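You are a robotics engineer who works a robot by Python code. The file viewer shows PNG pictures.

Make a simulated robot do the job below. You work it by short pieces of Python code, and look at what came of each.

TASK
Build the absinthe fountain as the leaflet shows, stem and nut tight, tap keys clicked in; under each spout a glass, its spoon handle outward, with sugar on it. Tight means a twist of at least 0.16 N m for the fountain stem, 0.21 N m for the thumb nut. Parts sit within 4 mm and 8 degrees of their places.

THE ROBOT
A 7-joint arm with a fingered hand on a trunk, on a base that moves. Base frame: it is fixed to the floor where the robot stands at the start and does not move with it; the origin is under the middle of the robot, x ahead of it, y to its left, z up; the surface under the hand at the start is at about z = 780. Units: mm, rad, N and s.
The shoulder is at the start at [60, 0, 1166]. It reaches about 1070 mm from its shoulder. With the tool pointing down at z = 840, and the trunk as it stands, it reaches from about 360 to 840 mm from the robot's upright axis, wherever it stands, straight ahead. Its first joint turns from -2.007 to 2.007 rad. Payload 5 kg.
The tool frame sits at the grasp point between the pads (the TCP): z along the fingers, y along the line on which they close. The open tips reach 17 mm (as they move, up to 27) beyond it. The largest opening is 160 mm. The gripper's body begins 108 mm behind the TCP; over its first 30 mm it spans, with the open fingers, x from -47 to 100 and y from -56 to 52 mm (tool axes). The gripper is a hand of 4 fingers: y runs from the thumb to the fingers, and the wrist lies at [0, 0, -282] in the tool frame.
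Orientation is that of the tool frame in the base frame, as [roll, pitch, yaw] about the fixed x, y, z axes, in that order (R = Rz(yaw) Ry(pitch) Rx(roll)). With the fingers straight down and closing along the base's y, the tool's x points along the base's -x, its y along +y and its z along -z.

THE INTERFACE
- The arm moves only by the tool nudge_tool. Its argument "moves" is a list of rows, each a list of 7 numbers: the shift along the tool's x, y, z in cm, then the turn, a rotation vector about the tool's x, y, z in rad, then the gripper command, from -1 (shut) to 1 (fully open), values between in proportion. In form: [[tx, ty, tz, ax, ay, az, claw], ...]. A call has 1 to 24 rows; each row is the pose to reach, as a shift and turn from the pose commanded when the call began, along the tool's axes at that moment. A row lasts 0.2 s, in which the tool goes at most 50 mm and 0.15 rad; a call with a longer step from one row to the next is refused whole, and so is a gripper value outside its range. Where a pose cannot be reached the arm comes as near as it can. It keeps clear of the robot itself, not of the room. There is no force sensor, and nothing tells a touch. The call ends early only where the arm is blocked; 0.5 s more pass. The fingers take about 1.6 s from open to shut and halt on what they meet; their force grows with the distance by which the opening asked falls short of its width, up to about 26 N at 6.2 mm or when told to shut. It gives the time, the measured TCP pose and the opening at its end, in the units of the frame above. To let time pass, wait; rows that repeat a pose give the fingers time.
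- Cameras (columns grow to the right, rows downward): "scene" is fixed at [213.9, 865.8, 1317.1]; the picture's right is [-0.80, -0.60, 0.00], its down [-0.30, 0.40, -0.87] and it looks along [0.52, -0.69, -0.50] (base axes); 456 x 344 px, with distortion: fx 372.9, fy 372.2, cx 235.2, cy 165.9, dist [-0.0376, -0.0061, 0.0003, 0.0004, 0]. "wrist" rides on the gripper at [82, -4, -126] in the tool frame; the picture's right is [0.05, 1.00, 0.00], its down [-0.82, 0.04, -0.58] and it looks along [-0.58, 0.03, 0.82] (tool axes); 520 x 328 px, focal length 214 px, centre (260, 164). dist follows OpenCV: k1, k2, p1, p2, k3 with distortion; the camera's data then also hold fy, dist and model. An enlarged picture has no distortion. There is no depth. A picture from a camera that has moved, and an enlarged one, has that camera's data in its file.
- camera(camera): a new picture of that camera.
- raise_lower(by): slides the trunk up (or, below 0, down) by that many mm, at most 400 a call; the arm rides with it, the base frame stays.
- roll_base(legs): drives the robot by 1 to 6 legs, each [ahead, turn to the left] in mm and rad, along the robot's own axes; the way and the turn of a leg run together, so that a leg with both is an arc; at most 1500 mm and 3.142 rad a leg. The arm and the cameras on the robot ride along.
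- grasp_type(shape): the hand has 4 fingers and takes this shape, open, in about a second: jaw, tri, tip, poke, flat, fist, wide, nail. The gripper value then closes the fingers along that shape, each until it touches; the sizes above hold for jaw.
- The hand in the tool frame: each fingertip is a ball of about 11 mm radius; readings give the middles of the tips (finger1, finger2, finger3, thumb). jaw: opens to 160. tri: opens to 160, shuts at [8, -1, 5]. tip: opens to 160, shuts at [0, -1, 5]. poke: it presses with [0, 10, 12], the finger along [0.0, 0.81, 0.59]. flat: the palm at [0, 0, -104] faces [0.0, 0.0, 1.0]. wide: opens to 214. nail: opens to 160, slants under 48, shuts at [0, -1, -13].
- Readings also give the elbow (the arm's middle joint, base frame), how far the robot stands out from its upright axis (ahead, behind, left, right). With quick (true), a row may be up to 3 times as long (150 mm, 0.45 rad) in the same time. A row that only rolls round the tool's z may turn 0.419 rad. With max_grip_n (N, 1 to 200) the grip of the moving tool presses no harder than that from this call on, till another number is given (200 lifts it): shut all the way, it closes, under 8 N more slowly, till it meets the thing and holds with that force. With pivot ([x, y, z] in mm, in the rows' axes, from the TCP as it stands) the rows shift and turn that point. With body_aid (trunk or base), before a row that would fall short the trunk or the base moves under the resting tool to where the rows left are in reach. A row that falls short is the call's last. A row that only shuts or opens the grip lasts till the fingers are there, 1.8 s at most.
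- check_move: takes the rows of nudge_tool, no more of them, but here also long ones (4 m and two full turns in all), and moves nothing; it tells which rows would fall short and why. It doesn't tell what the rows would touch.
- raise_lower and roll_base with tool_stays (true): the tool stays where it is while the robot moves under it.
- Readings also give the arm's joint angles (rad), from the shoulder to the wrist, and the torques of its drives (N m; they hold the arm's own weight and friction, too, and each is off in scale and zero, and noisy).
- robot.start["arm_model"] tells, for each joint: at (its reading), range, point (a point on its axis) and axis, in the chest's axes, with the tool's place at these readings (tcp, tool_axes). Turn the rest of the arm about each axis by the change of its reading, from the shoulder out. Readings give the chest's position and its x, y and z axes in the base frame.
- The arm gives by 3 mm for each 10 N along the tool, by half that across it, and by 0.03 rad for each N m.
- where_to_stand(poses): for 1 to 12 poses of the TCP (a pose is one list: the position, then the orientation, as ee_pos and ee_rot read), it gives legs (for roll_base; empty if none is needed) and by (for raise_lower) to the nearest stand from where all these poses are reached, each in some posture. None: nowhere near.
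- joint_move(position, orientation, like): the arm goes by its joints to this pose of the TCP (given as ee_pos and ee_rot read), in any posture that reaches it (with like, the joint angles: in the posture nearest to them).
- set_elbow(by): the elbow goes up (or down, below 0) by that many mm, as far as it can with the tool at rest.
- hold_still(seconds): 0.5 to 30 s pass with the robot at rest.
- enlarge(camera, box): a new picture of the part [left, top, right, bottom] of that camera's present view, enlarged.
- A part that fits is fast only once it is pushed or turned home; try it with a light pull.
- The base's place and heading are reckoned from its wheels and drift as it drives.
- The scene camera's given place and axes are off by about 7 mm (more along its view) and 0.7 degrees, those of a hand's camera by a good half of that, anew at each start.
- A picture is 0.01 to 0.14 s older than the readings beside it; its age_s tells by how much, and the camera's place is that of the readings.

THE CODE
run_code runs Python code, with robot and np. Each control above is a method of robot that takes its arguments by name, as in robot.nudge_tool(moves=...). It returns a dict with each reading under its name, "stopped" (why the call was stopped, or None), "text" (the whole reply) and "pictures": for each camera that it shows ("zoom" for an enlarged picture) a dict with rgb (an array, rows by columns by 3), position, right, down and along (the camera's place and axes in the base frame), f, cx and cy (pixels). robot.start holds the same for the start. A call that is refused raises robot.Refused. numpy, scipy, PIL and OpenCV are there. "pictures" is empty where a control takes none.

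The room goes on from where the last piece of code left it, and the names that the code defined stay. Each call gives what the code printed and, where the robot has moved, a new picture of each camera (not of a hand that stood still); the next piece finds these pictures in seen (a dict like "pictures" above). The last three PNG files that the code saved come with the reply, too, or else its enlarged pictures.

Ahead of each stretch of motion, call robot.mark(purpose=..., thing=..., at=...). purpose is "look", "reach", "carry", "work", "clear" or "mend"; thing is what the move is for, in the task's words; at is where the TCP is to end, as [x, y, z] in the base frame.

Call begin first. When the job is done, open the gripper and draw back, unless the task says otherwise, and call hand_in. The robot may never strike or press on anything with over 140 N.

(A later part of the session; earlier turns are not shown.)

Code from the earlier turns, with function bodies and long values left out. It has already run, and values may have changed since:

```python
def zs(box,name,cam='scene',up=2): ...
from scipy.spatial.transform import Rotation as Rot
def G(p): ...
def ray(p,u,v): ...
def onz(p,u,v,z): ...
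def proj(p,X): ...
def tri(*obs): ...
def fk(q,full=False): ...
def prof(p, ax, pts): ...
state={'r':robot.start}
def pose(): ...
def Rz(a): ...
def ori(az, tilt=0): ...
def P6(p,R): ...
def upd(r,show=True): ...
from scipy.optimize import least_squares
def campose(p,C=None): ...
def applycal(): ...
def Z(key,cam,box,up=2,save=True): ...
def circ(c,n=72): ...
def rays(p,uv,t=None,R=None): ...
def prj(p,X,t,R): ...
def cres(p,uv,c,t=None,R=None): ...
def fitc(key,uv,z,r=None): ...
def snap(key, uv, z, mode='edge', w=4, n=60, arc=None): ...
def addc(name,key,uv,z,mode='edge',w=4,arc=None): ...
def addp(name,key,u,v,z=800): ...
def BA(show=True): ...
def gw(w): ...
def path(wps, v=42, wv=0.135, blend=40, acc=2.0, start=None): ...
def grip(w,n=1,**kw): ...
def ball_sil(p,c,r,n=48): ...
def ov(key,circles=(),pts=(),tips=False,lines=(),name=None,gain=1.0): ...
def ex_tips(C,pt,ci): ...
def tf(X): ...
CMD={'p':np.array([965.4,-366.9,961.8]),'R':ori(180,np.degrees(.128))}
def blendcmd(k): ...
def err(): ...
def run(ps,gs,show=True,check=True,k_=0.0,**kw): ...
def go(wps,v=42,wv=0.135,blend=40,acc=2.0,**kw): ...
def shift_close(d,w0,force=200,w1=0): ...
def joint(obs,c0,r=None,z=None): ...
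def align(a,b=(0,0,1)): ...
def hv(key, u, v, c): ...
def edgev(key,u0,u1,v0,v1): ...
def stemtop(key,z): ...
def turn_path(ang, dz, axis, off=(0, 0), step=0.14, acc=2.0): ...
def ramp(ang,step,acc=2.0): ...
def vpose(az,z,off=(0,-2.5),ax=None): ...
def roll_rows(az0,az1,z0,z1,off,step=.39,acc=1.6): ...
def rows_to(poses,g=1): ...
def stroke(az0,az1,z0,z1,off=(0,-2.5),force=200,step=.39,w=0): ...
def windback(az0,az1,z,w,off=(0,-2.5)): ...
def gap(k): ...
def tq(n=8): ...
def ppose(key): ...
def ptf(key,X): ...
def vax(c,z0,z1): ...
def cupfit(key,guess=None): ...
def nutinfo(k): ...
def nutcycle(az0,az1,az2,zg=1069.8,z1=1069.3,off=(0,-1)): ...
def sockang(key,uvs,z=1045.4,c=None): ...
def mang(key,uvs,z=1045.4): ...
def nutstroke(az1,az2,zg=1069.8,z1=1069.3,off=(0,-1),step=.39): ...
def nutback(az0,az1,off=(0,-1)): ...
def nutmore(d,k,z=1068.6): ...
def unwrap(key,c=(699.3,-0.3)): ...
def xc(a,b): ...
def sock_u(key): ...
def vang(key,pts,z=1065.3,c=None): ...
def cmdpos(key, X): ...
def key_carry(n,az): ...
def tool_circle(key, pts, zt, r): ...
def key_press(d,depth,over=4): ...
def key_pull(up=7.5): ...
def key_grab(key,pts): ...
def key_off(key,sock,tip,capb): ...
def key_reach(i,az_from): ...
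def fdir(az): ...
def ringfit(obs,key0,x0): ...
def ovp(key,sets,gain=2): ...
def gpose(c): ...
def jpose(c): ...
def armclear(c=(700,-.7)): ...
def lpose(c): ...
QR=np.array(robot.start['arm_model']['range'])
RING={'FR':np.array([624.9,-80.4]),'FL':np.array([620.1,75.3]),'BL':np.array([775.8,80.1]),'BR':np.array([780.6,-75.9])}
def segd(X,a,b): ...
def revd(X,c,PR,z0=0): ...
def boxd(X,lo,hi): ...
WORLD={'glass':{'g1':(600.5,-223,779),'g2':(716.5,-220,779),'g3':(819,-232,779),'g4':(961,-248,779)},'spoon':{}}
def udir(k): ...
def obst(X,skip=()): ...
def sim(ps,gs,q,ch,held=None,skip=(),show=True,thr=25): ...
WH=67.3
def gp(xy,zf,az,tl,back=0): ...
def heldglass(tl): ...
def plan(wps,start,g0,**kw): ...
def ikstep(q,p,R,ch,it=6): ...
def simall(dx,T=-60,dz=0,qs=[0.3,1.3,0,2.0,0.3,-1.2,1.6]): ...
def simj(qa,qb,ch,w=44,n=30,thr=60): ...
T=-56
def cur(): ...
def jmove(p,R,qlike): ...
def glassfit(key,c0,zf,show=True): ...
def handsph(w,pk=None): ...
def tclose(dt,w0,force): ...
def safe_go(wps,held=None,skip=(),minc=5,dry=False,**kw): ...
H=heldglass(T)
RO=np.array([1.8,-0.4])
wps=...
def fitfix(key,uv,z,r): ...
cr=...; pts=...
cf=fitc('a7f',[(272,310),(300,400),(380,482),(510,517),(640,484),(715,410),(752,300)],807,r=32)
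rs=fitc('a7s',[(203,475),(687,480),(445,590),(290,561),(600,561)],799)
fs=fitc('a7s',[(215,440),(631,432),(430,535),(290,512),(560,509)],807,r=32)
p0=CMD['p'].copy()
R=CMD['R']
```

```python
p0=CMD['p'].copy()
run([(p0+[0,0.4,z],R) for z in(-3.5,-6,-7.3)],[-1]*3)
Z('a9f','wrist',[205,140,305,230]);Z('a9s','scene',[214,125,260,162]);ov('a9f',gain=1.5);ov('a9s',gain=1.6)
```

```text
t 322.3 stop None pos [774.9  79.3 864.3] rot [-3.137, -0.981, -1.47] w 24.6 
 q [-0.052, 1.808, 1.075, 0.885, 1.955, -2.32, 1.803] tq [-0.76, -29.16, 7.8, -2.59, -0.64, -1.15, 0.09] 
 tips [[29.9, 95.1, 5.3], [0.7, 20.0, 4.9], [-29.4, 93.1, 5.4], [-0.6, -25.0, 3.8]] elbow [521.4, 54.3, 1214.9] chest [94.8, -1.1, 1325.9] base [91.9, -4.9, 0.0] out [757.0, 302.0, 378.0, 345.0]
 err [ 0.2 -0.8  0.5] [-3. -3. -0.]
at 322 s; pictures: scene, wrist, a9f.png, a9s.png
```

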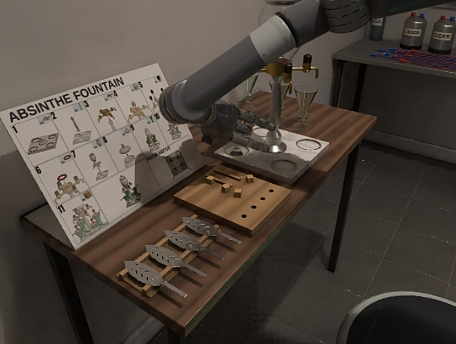

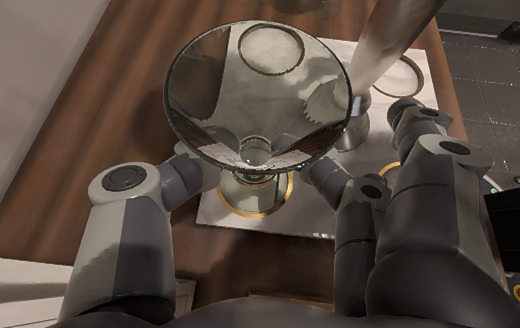

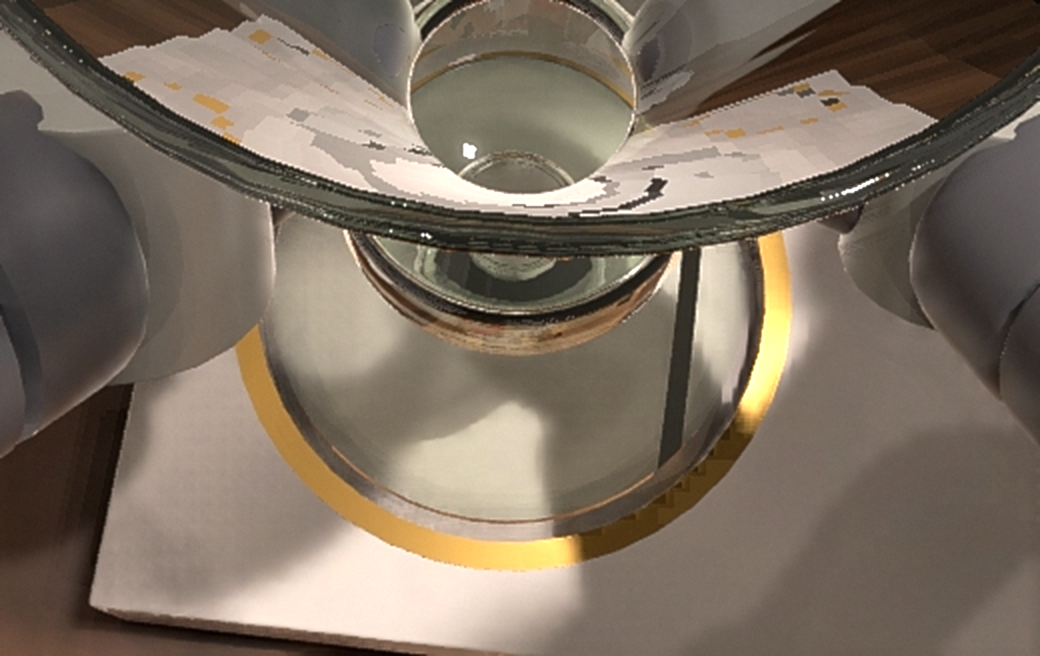

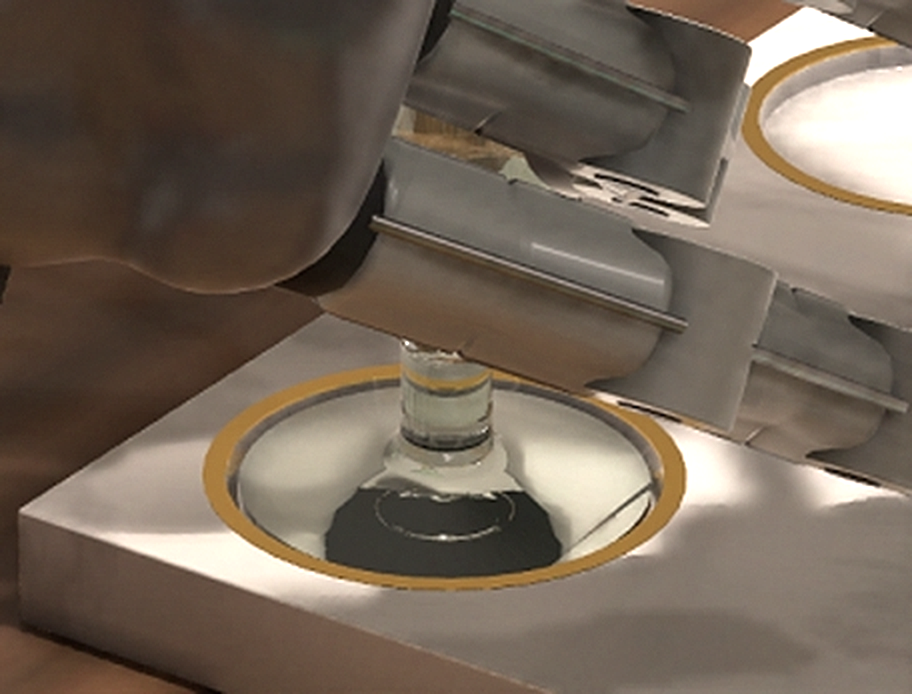

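```python
KEL=[.15]
def ikstep(q,p,R,ch,it=6):
    for k in range(it):
        pp,RR,pts,axs=fk(q,True);e=np.r_[np.array(p)-ch-pp,300*Rot.from_matrix(R@RR.T).as_rotvec()]
        J=np.r_[np.cross(axs,pp-pts).T,300*axs.T];Ji=J.T@np.linalg.inv(J@J.T+25*np.eye(6))
        z=np.zeros(7)
        if k<it-2:
            z[2]=-KEL[0]*q[2];m=np.minimum(q-QR[:,0],QR[:,1]-q);z-=np.sign(q-QR.mean(1))*np.clip(.4-m,0,None)*.3*np.array([1,1,1,0,1,1,1])
        q=np.clip(q+Ji@e+(np.eye(7)-Ji@J)@z,QR[:,0],QR[:,1])
    pp,RR=fk(q);return q,np.linalg.norm(np.array(p)-ch-pp)+300*Rot.from_matrix(R@RR.T).magnitude()
KEL[0]=0.01
robot.mark(purpose='clear',thing='glass',at=gp(RING['BL']+[-8,75],810,-84,T)[0].tolist())
grip(56,max_grip_n=200)
WORLD['glass']['BL']=(*RING['BL'],795)
c,wt=glassfit('a10',RING['BL'],795)
g2=np.array([718.5,-221.])
wps=[(*gp(RING['BL']+[-9,80],812,-84,T),None),(*gp([660,160],828,-70,T),None),(*gp([590,50],828,-50,T),None),(*gp([600,-140],828,-25,T),None),(*gp(g2,783,-10,T,75),60)]
safe_go(wps,dry=True,v=44,wv=0.13,blend=45)
```

```text
t 323.8 stop None pos [776.1  80.3 863.5] rot [-3.138, -0.98, -1.468] w 55.1 
 q [-0.051, 1.808, 1.075, 0.888, 1.955, -2.318, 1.805] tq [-0.14, -29.37, 7.61, -2.01, -0.76, -1.4, 0.07] 
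 tips [[30.2, 123.9, -13.5], [0.2, 38.0, 5.9], [-30.4, 124.0, -13.9], [0.7, -40.2, 3.7]] elbow [521.4, 54.3, 1214.9] chest [94.9, -1.0, 1325.9] base [91.9, -4.9, 0.0] out [765.0, 302.0, 379.0, 345.0]
rim [775.579  76.656 928.567  38.3  ] 44 waist in tool [-1.341 -1.843  5.018]
rows 16 ikerr 0.0 limit margin [1.49 0.9  1.5  0.17 0.66 0.55 0.82] min|j6| 1.46 maxdq 0.29 
  qend [ 0.46  1.16 -0.09  2.22  0.09 -1.46  1.99] elbow [ 486. -169. 1443.] 
  near {'BL/hand': (12, 0)}
every row is in reach
fingertips at the last pose, as now bent (base frame): [[636.0, -334.0, 928.0], [651.0, -249.0, 892.0], [603.0, -328.0, 878.0], [663.0, -172.0, 893.0]]
at 324 s; pictures: scene, wrist, a10.png
```

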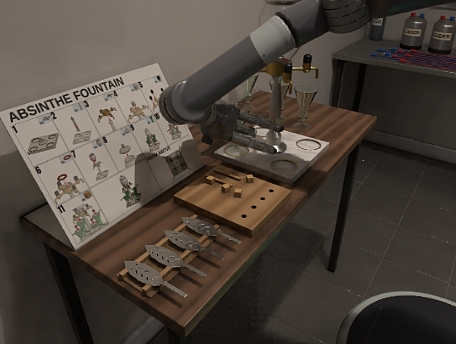

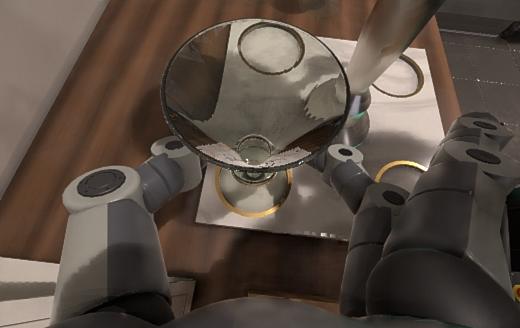

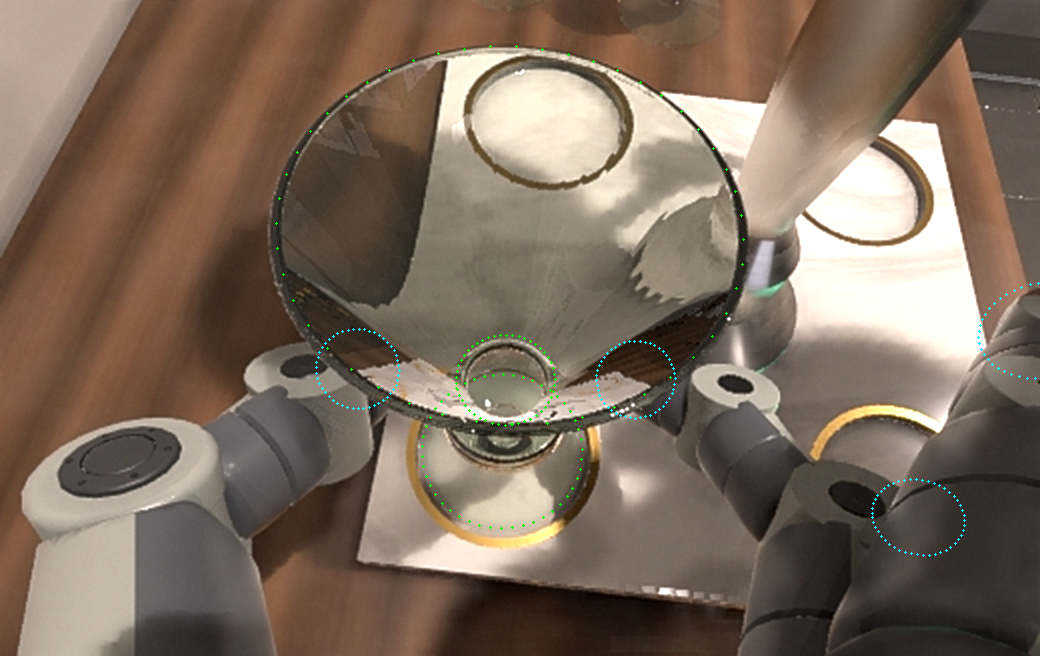

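```python
def glassfit(key,c0,zf,show=True,r=37.9):
    Z(key,'wrist',[160,0,360,260])
    pts,c=snap(key,[*c0,zf+135,r],zf+135,mode='dark',w=14);c=fitc(key,pts,zf+135,r=r)
    if show: ov(key,circles=[c,(*c[:2],c[2]-135,32),(*c[:2],c[2]-68.5,14)],tips=True,gain=1.5)
    w=np.array([c[0],c[1],c[2]-135+WH]);print('rim',c,len(pts),'at nominal z',fitc(key,pts,zf+135),'waist in tool',ptf(key,w));return c,ptf(key,w)
robot.mark(purpose='reach',thing='glass',at=gp(g2,779,-10,T)[0].tolist())
safe_go(wps,v=44,wv=0.13,blend=45)
c,wt=glassfit('b1',g2,779)
```

```text
rows 16 ikerr 0.0 limit margin [1.49 0.9  1.5  0.17 0.66 0.55 0.82] min|j6| 1.46 maxdq 0.29 
  qend [ 0.46  1.16 -0.09  2.22  0.09 -1.46  1.99] elbow [ 486. -169. 1443.] 
  near {'BL/hand': (12, 0)}
t 327.7 stop None pos [ 653.9 -212.1  892.9] rot [-3.141, -0.978, -0.173] w 58.6 
 q [0.7, 1.166, 0.113, 2.213, 0.023, -1.361, 1.737] tq [-0.74, -22.56, 2.1, -0.13, -0.06, -1.55, -0.04] 
 tips [[30.1, 125.2, -14.5], [-0.3, 40.8, 5.4], [-30.3, 124.5, -15.4], [0.1, -41.8, 4.4]] elbow [440.0, -238.7, 1440.2] chest [92.5, -0.8, 1323.7] base [91.8, -4.9, 0.0] out [592.0, 302.0, 345.0, 351.0]
 err [ 1.  -1.1 -2.1] [ 0. -1.  2.]
rim [ 717.721 -219.413  914.117   37.9  ] 44 at nominal z [ 717.847 -219.434  914.      37.939] waist in tool [-3.521 -2.884 80.126]
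at 328 s; pictures: scene, wrist, b1.png
```

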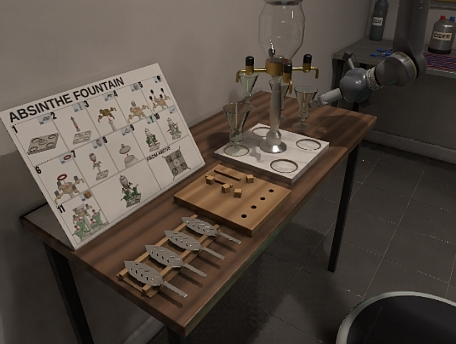

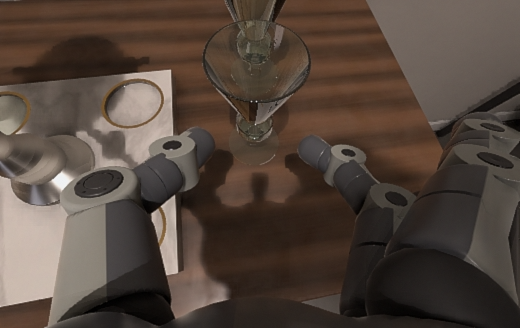

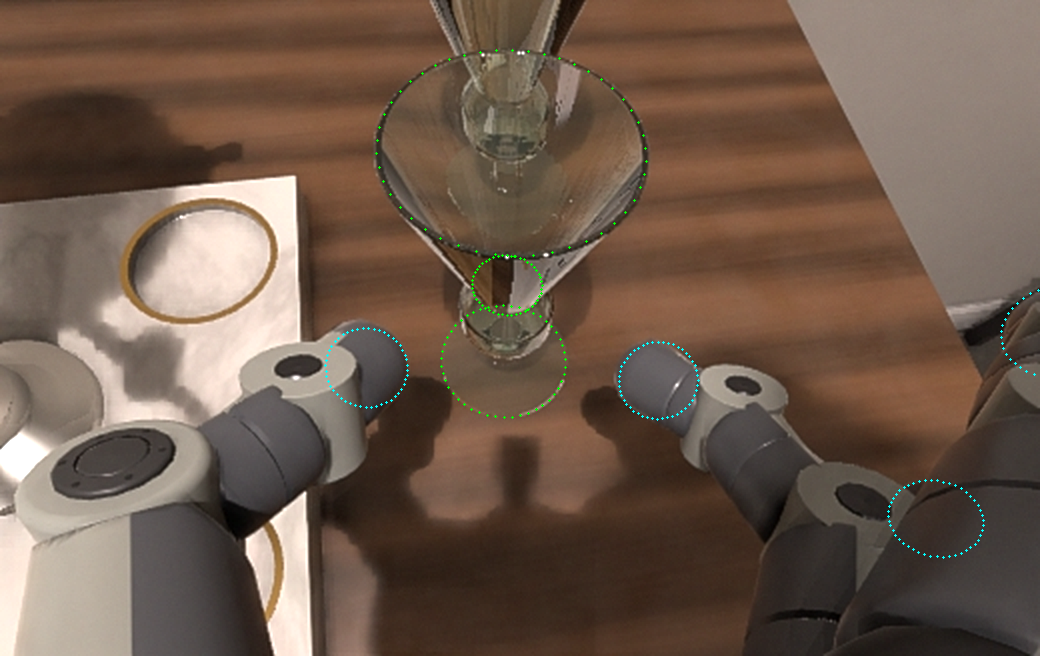

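```python
def reach_waist(wt,w=42):
    R=CMD['R'];p=CMD['p']+R@(wt-np.array([0,-1.6,4.7]))
    go([(p-R@[0,0,30],R,52),(p,R,w)],v=30,blend=10)
reach_waist(wt)
c,wt=glassfit('b2',c[:2],779)
```

```text
t 329.4 stop None pos [ 713.2 -221.   850.4] rot [-3.141, -0.978, -0.175] w 42.4 
 q [0.632, 1.278, 0.119, 1.988, 0.019, -1.237, 1.737] tq [-0.31, -24.35, 1.97, -1.28, -0.13, -1.56, -0.06] 
 tips [[30.1, 125.2, -14.5], [-0.1, 31.4, 6.4], [-29.9, 122.8, -12.3], [0.5, -33.2, 4.9]] elbow [464.5, -222.5, 1401.4] chest [94.6, -0.9, 1325.2] base [91.9, -4.9, 0.0] out [650.0, 302.0, 345.0, 360.0]
 err [ 0.4 -0.8  0.5] [ 0. -1.  0.]
rim [ 718.061 -220.707  914.484   37.9  ] 43 at nominal z [ 718.493 -220.788  914.      38.155] waist in tool [-0.738 -1.489  6.443]
at 329 s; pictures: scene, wrist, b2.png
```

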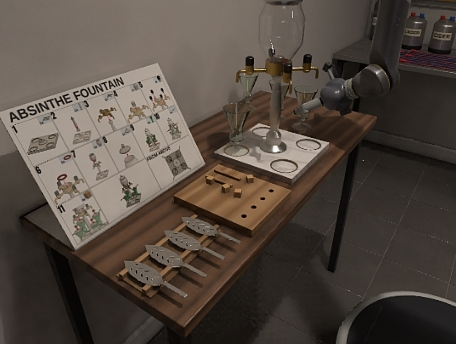

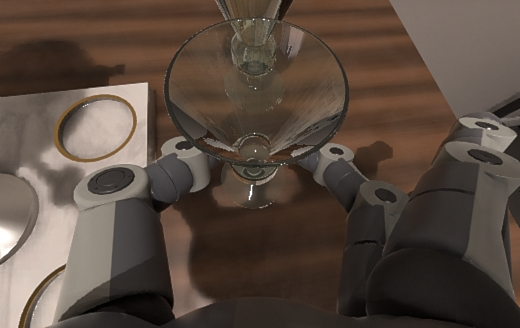

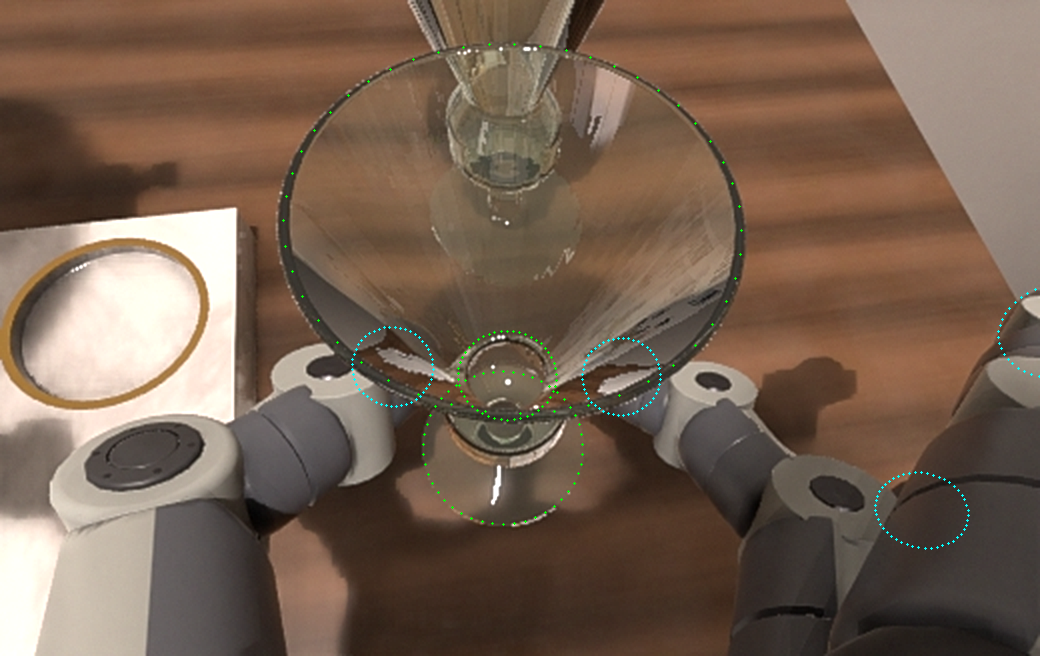

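```python
tclose(wt-[0,-1.6,4.6],36,13)
assert 23<state['r']['width']<31
c,wt=glassfit('b3',c[:2],779,show=False);assert np.linalg.norm(wt-[0,-1.6,4.6])<3.5
WORLD['glass'].pop('g2')
robot.mark(purpose='carry',thing='glass',at=gp(RING['FL'],795,-43,T)[0].tolist())
p0=CMD['p'].copy();R=CMD['R']
wps=[(p0+[-2,0,42],R,None),(*gp([612,-140],822,-30,T),None),(*gp([600,20],822,-42,T),None),(*gp(RING['FL']+[-4,-10],819,-43,T),None),(*gp(RING['FL']+[1.5,-1],806,-43,T),None)]
safe_go(wps,H,('plate','table'),v=32,wv=0.11,blend=25,acc=2.5)
c,wt=glassfit('b4',RING['FL'],806,show=False)
Z('b4f','wrist',[205,140,305,230]);Z('b4s','scene',[260,148,306,185]);ov('b4f',gain=1.5);ov('b4s',gain=1.6)
```

```text
t 331.5 stop None pos [ 713.5 -220.2  848.4] rot [3.141, -0.978, -0.173] w 26.0 
 q [0.632, 1.283, 0.119, 1.984, 0.019, -1.239, 1.735] tq [0.77, -24.81, 1.35, -1.17, -0.09, -1.35, 0.02] 
 tips [[30.5, 109.4, -3.0], [0.6, 22.1, 6.2], [-29.9, 109.2, -3.4], [-0.1, -25.3, 4.6]] elbow [465.1, -222.4, 1400.0] chest [94.5, -1.0, 1325.1] base [91.9, -4.9, 0.0] out [649.0, 302.0, 345.0, 347.0]
 err [-0.4  0.3  0.1] [-0. -1.  1.]
rim [ 720.125 -220.334  914.137   37.9  ] 38 at nominal z [ 720.251 -220.358  914.      37.974] waist in tool [ 0.607 -1.588  5.847]
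rows 15 ikerr 0.0 limit margin [1.33 1.26 1.9  0.22 1.21 0.76 0.87] min|j6| 1.22 maxdq 0.19 
  qend [ 0.04  1.44  0.65  2.04  1.65 -2.04  2.08] elbow [ 543.    9. 1343.] 
  near {}
t 334.8 stop None pos [616.9  76.6 875.5] rot [3.136, -0.975, -0.745] w 24.7 
 q [0.175, 1.56, 0.768, 2.04, 1.648, -2.26, 2.096] tq [0.45, -22.27, 7.85, 2.09, -0.56, -1.63, 0.08] 
 tips [[29.8, 98.2, 3.8], [0.1, 21.0, 6.3], [-30.6, 96.8, 4.5], [-0.1, -24.1, 3.5]] elbow [541.2, -38.7, 1300.8] chest [94.7, -0.7, 1325.0] base [91.9, -4.9, 0.0] out [561.0, 302.0, 345.0, 345.0]
 err [-0.6  0.6 -0.6] [-1.  4.  1.]
rim [618.463  73.813 941.695  37.9  ] 31 at nominal z [618.898  73.367 941.     38.274] waist in tool [-0.552  0.079  4.017]
at 335 s; pictures: scene, wrist, b4.png, b4f.png, b4s.png
```

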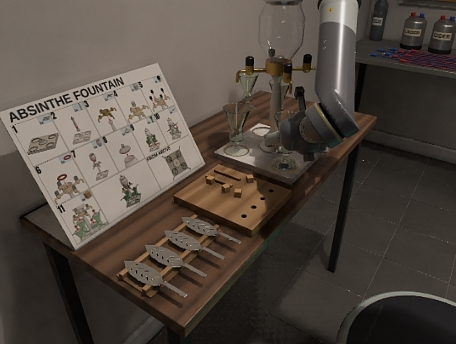

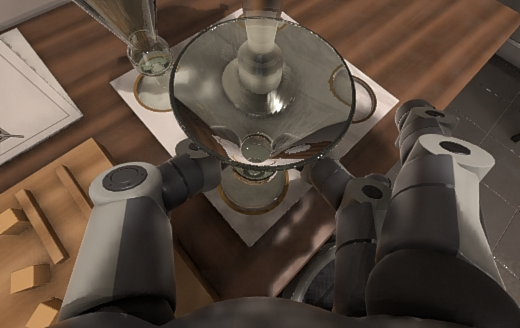

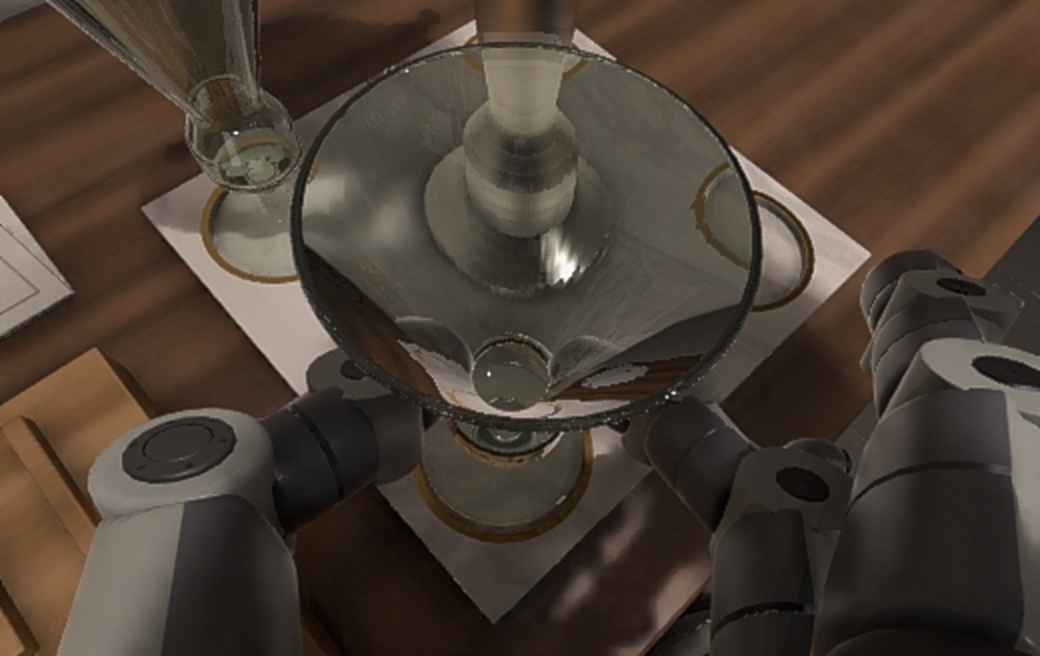

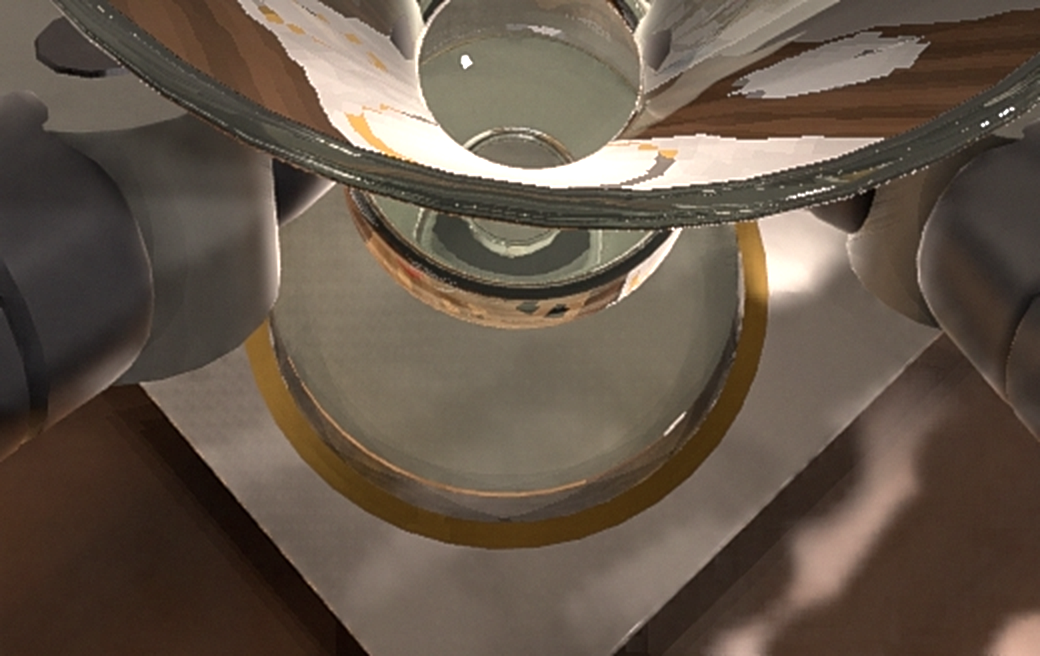

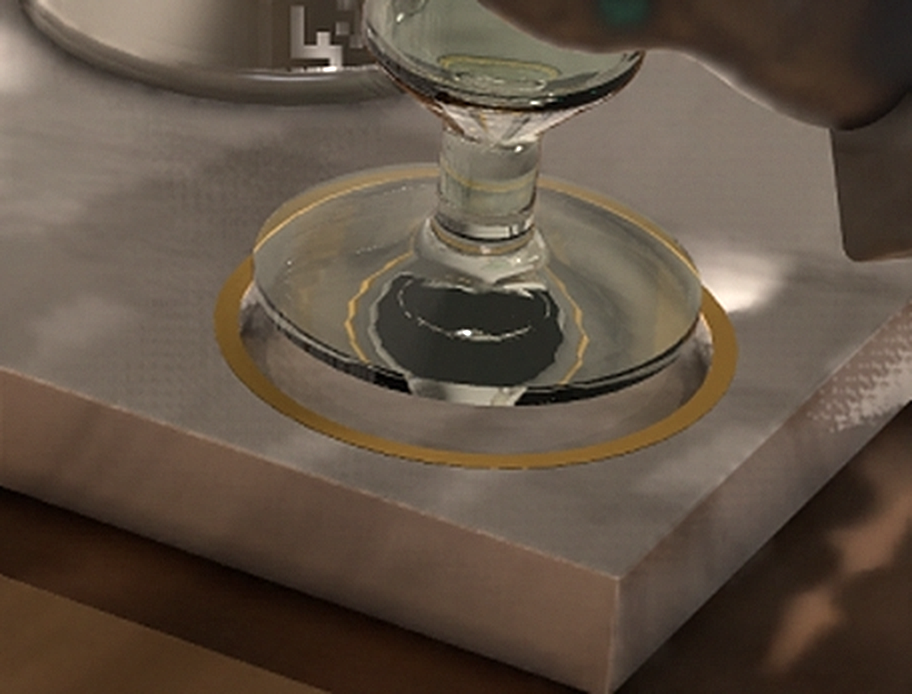

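```python
def footoff(key,ring_uv,foot_uv,zf):
    pts,cr=snap(key,ring_uv,799,w=5,arc=lambda u,v:v>350 or (u>700 and v>260));cr=fitfix(key,pts,799,37.5)
    cf=fitfix(key,foot_uv,zf+2,32.2);print('ring',cr,'foot',cf,'move',cr[:2]-cf[:2]);return cr[:2]-cf[:2]
d=footoff('b4f',[(245,345),(280,440),(380,522),(505,549),(640,510),(735,410),(767,300)],[(274,335),(320,420),(400,475),(500,497),(600,480),(690,415),(742,300)],806.5)
print(fitfix('b4s',[(214,315),(738,350),(490,468),(300,428),(660,438)],799,37.5),fitfix('b4s',[(252,275),(703,305),(490,405),(320,366),(640,378)],806.5,32))
```

```text
ring [620.071  74.159 799.     37.5  ] foot [620.045  74.439 808.5    32.2  ] move [ 0.026 -0.28 ]
[618.92   75.713 799.     37.5  ] [618.747  76.725 806.5    32.   ]
at 335 s; pictures: none, as the robot has not moved
```

```python
def setdown(d,dz):
    p0=CMD['p'].copy();R=CMD['R']
    run([(p0+[d[0]*k,d[1]*k,z],R) for k,z in((.8,dz*.3),(1,dz*.62),(1,dz*.88),(1,dz))],[-1]*4)
setdown([0.1,-0.5],-12.3)
Z('b5f','wrist',[205,140,305,230]);Z('b5s','scene',[260,148,306,185]);ov('b5f',gain=1.5);ov('b5s',gain=1.6)
```

```text
t 335.9 stop None pos [617.3  75.  864.6] rot [3.139, -0.977, -0.746] w 24.7 
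 q [0.176, 1.585, 0.759, 2.019, 1.62, -2.255, 2.089] tq [-0.56, -20.12, 8.22, 1.67, -0.3, -1.2, 0.04] 
 tips [[29.8, 98.2, 3.8], [0.1, 21.0, 6.3], [-30.6, 96.8, 4.5], [-0.1, -24.1, 3.5]] elbow [537.6, -39.1, 1290.0] chest [93.8, 0.3, 1323.9] base [91.9, -4.9, 0.0] out [562.0, 302.0, 345.0, 345.0]
 err [-0.3 -0.5  0.8] [-1.  1.  2.]
at 336 s; pictures: scene, wrist, b5f.png, b5s.png
```

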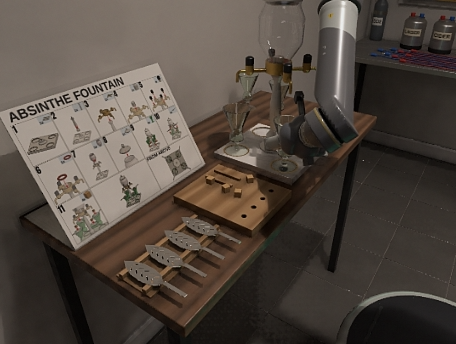

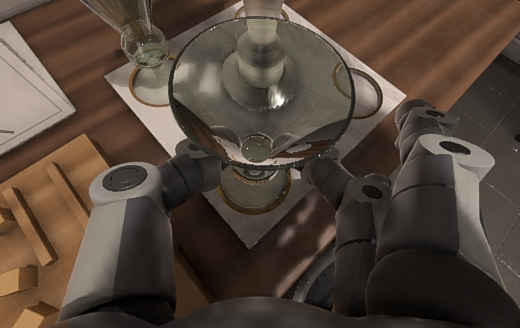

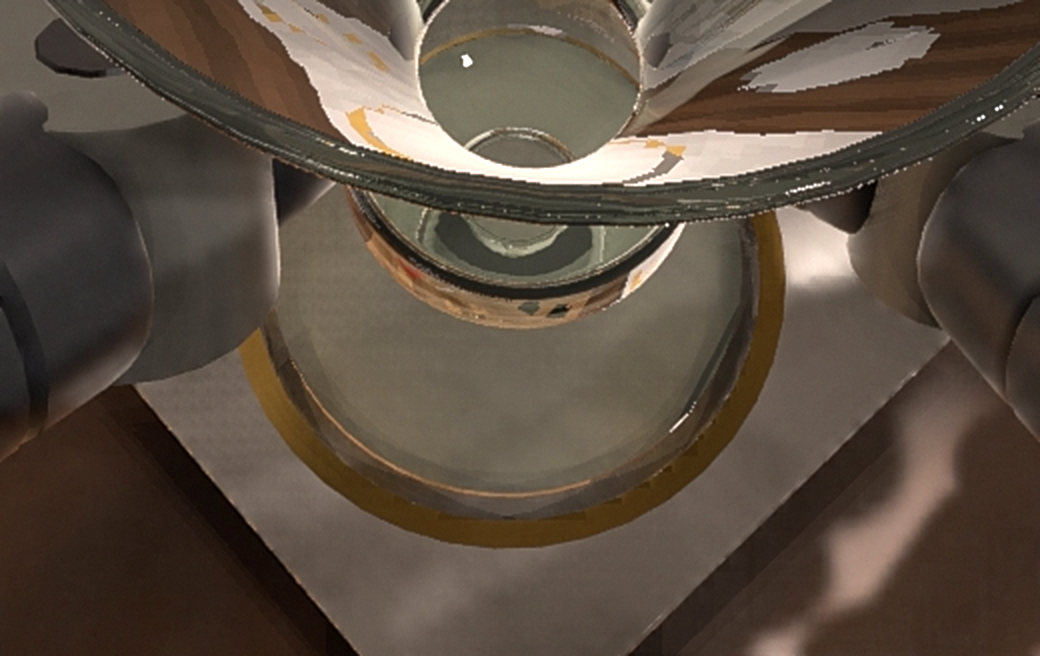

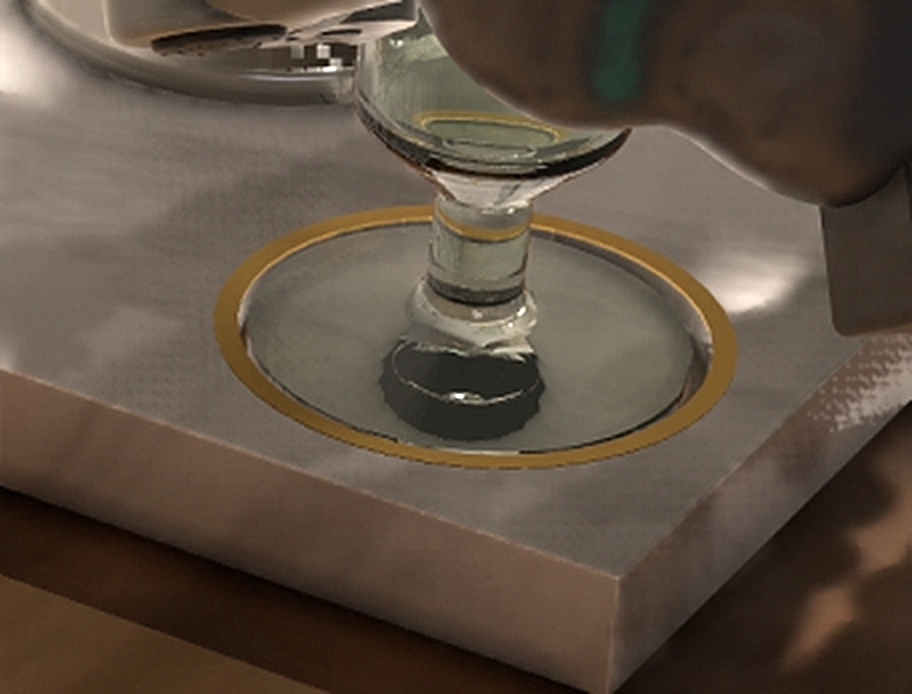

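```python
robot.mark(purpose='clear',thing='glass',at=gp(RING['FL']+[-62,56],812,-43,T)[0].tolist())
grip(56,max_grip_n=200)
WORLD['glass']['FL']=(*RING['FL'],795)
Z('b6s','scene',[260,148,306,185]);ov('b6s',gain=1.6)
c,wt=glassfit('b6',RING['FL'],795)
g3=np.array([820.5,-232.])
wps=[(*gp(RING['FL']+[-66,58],812,-43,T),None),(*gp([530,0],828,-40,T),None),(*gp([600,-170],828,-20,T),None),(*gp(g3,783,8,T,75),60)]
safe_go(wps,dry=True,v=44,wv=0.13,blend=40)
```

```text
t 337.6 stop None pos [616.7  75.7 863.4] rot [3.139, -0.977, -0.746] w 55.7 
 q [0.176, 1.587, 0.757, 2.019, 1.616, -2.253, 2.089] tq [-0.53, -21.05, 7.82, 2.33, -0.38, -1.34, 0.07] 
 tips [[30.4, 123.6, -14.0], [0.2, 38.8, 6.3], [-30.0, 122.0, -12.0], [-0.6, -41.4, 3.6]] elbow [539.9, -39.8, 1289.7] chest [93.8, 0.2, 1323.8] base [91.9, -4.9, 0.0] out [574.0, 302.0, 345.0, 345.0]
rim [621.69   72.599 929.33   37.9  ] 41 at nominal z [621.244  73.025 930.     37.541] waist in tool [ 0.587 -1.437  6.094]
rows 15 ikerr 0.0 limit margin [1.53 1.13 1.81 0.12 1.01 0.58 0.61] min|j6| 1.21 maxdq 0.28 
  qend [ 0.43  1.2  -0.23  1.84 -0.46 -1.21  2.18] elbow [ 491. -163. 1430.] 
  near {'FL/hand': (11, 0)}
every row is in reach
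fingertips at the last pose, as now bent (base frame): [[777.0, -365.0, 928.0], [765.0, -280.0, 892.0], [745.0, -367.0, 877.0], [752.0, -202.0, 893.0]]
at 338 s; pictures: scene, wrist, b6s.png, b6.png
```

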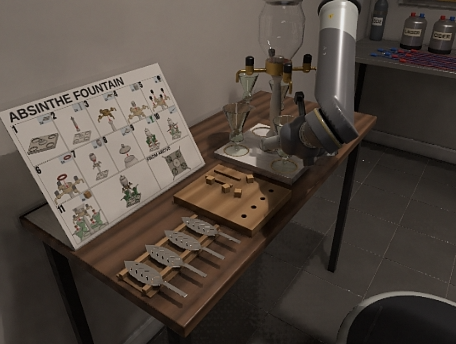

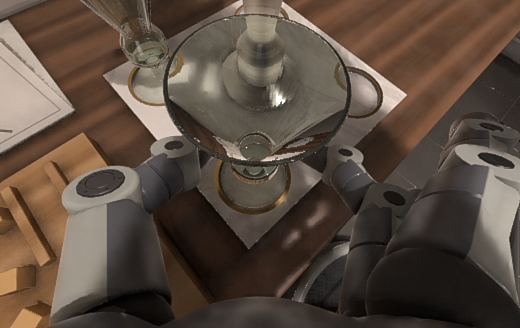

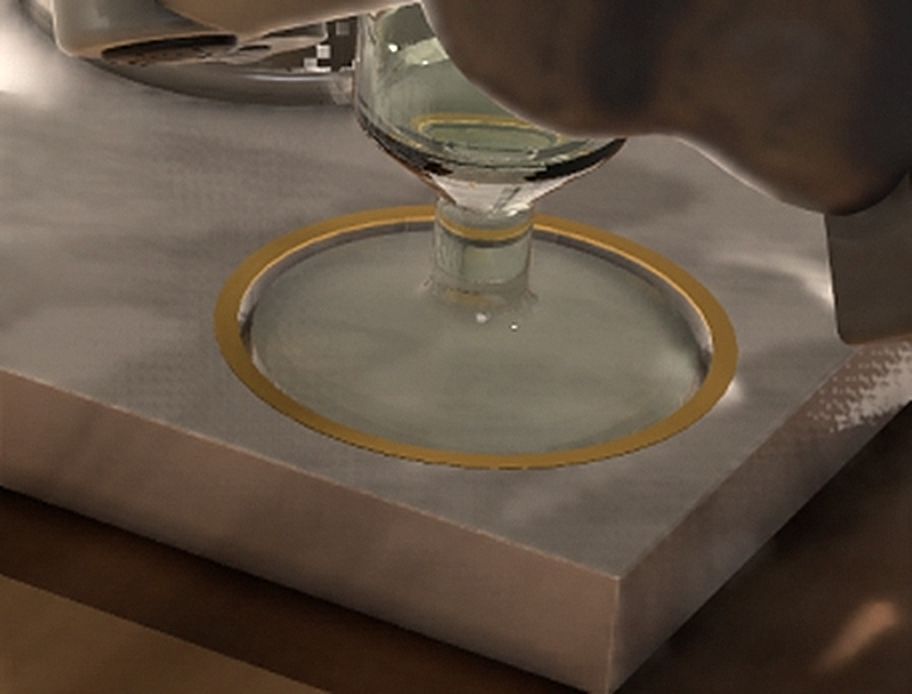

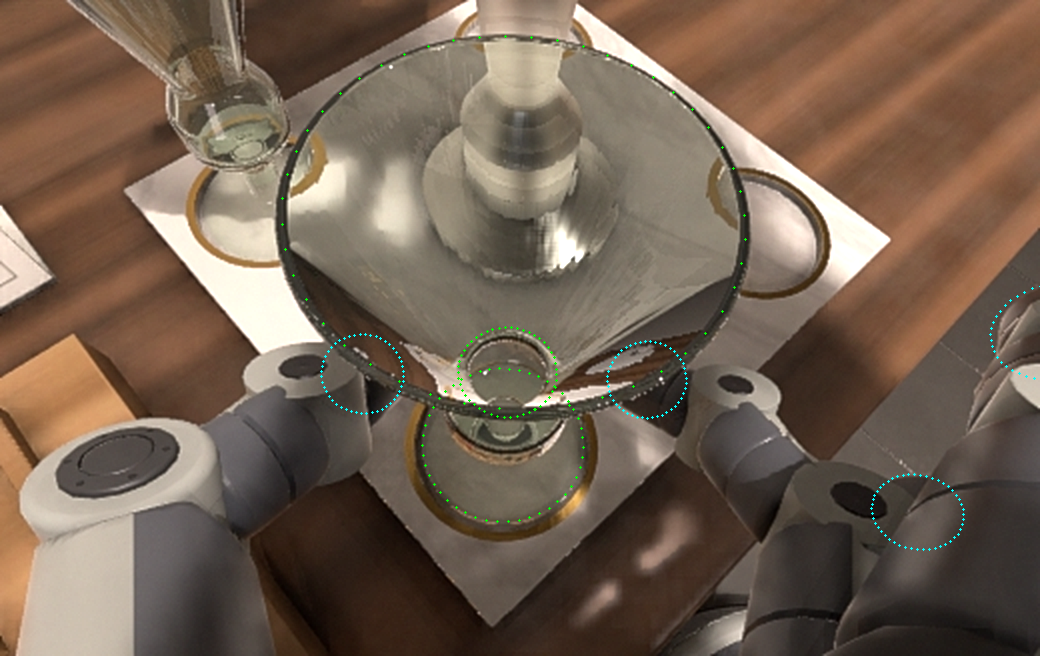

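```python
robot.mark(purpose='reach',thing='glass',at=gp(g3,779,8,T)[0].tolist())
safe_go(wps,v=44,wv=0.13,blend=40)
c,wt=glassfit('c1',g3,779)
```

```text
rows 15 ikerr 0.0 limit margin [1.53 1.13 1.81 0.12 1.01 0.58 0.61] min|j6| 1.21 maxdq 0.28 
  qend [ 0.43  1.2  -0.23  1.84 -0.46 -1.21  2.18] elbow [ 491. -163. 1430.] 
  near {'FL/hand': (11, 0)}
t 341.2 stop None pos [ 755.2 -240.6  894.9] rot [3.141, -0.977, 0.14] w 59.8 
 q [0.485, 1.183, -0.162, 1.845, -0.489, -1.162, 2.119] tq [-0.32, -26.11, -1.35, -3.94, 0.41, -1.39, -0.1] 
 tips [[30.1, 124.8, -15.5], [0.2, 40.5, 6.3], [-30.0, 123.9, -15.0], [-0.2, -42.0, 3.5]] elbow [479.8, -179.6, 1436.3] chest [93.5, -0.5, 1323.4] base [91.9, -4.9, 0.0] out [701.0, 302.0, 345.0, 384.0]
 err [ 0.2  2.1 -0.1] [-0.  0. -0.]
rim [ 820.636 -232.328  913.557   37.9  ] 48 at nominal z [ 820.162 -232.389  914.      37.756] waist in tool [-3.859 -0.434 82.185]
at 341 s; pictures: scene, wrist, c1.png
```

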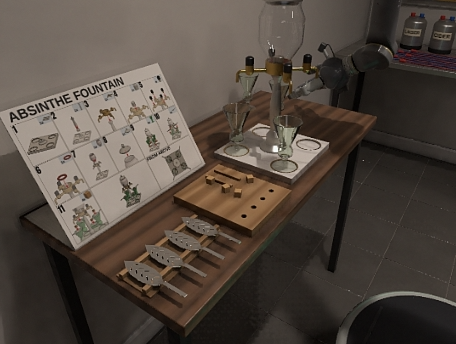

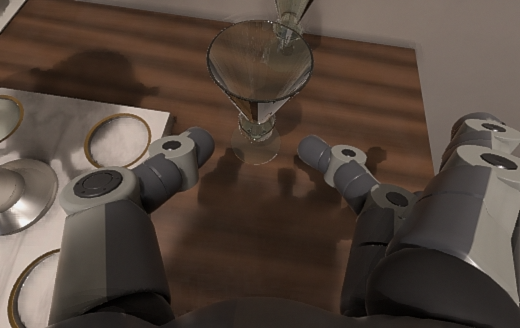

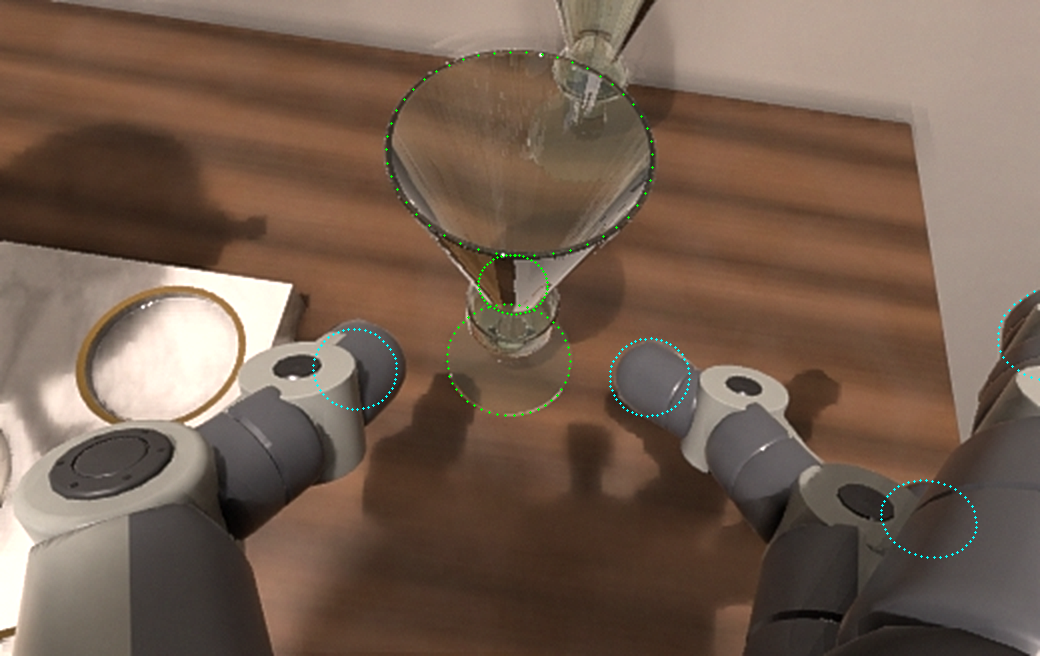

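```python
reach_waist(wt)
c,wt=glassfit('c2',c[:2],779,show=False);assert np.linalg.norm(wt-[0,-1.6,4.6])<5
tclose(wt-[0,-1.6,4.8],36,13)
assert 23<state['r']['width']<31
c,wt=glassfit('c3',c[:2],779,show=False);assert np.linalg.norm(wt-[0,-1.6,4.6])<3.5
WORLD['glass'].pop('g3')
robot.mark(purpose='carry',thing='glass',at=gp(RING['BR'],795,45,T)[0].tolist())
p0=CMD['p'].copy();R=CMD['R']
wps=[(p0+[0,2,41],R,None),(*gp(RING['BR']+[0,-18],820,45,T),None),(*gp(RING['BR']+[1.5,-0.5],806,45,T),None)]
safe_go(wps,H,('plate','table'),v=32,wv=0.11,blend=20,acc=2.5)
c,wt=glassfit('c4',RING['BR'],806,show=False)
Z('c4f','wrist',[205,140,305,230]);Z('c4s','scene',[238,112,284,149]);ov('c4f',gain=1.5);ov('c4s',gain=1.4)
```

```text
t 342.5 stop None pos [ 817.2 -237.1  849.6] rot [3.141, -0.977, 0.138] w 42.6 
 q [0.435, 1.332, -0.143, 1.599, -0.489, -1.054, 2.155] tq [-0.34, -28.8, -2.3, -5.65, 0.49, -1.4, -0.17] 
 tips [[29.7, 124.4, -13.5], [0.2, 30.6, 6.1], [-29.5, 124.2, -14.4], [0.5, -34.1, 4.9]] elbow [502.6, -167.9, 1378.1] chest [94.3, -1.7, 1325.3] base [91.9, -4.9, 0.0] out [763.0, 302.0, 345.0, 378.0]
 err [ 0.5 -1.9  1.1] [-0.  0. -2.]
rim [ 821.902 -232.489  913.852   37.9  ] 40 at nominal z [ 821.767 -232.511  914.      37.82 ] waist in tool [ 0.057 -3.747  5.586]
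t 344.2 stop None pos [ 818.6 -234.2  848.6] rot [3.141, -0.977, 0.138] w 25.3 
 q [0.431, 1.332, -0.14, 1.602, -0.48, -1.052, 2.149] tq [-0.4, -27.75, -1.94, -4.47, 0.27, -1.11, 0.17] 
 tips [[29.5, 120.7, -11.7], [-0.5, 22.0, 5.7], [-29.9, 116.8, -7.9], [-0.3, -26.1, 3.7]] elbow [502.8, -166.9, 1380.3] chest [94.6, -1.7, 1325.2] base [91.9, -4.9, 0.0] out [766.0, 302.0, 345.0, 368.0]
 err [ 1.6 -1.2  0.5] [-0.  0. -2.]
rim [ 821.673 -232.419  912.755   37.9  ] 40 at nominal z [ 820.561 -232.553  914.      37.229] waist in tool [-0.571 -1.085  4.189]
rows 10 ikerr 0.0 limit margin [1.52 1.39 2.41 0.87 1.82 1.64 0.73] min|j6| 1.05 maxdq 0.1 
  qend [ 0.38  1.27 -0.13  1.61 -1.03 -1.21  2.24] elbow [ 507. -147. 1401.] 
  near {}
t 346.6 stop None pos [779.8 -81.5 874. ] rot [3.137, -0.979, 0.786] w 24.0 
 q [0.346, 1.285, -0.173, 1.607, -0.991, -1.241, 2.255] tq [0.12, -29.7, -1.23, -5.95, 0.64, -1.58, 0.0] 
 tips [[29.9, 94.9, 4.3], [-0.3, 21.7, 6.0], [-29.9, 95.3, 5.1], [0.6, -25.1, 3.3]] elbow [509.9, -135.3, 1398.4] chest [94.1, 0.1, 1327.0] base [91.9, -4.9, 0.0] out [786.0, 302.0, 345.0, 345.0]
 err [-0.4 -1.1 -2.1] [-1. -3. -3.]
rim [782.573 -79.265 940.134  37.9  ] 32 at nominal z [782.023 -79.781 941.     37.442] waist in tool [-1.961 -0.998  4.316]
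at 347 s; pictures: scene, wrist, c4.png, c4f.png, c4s.png
```

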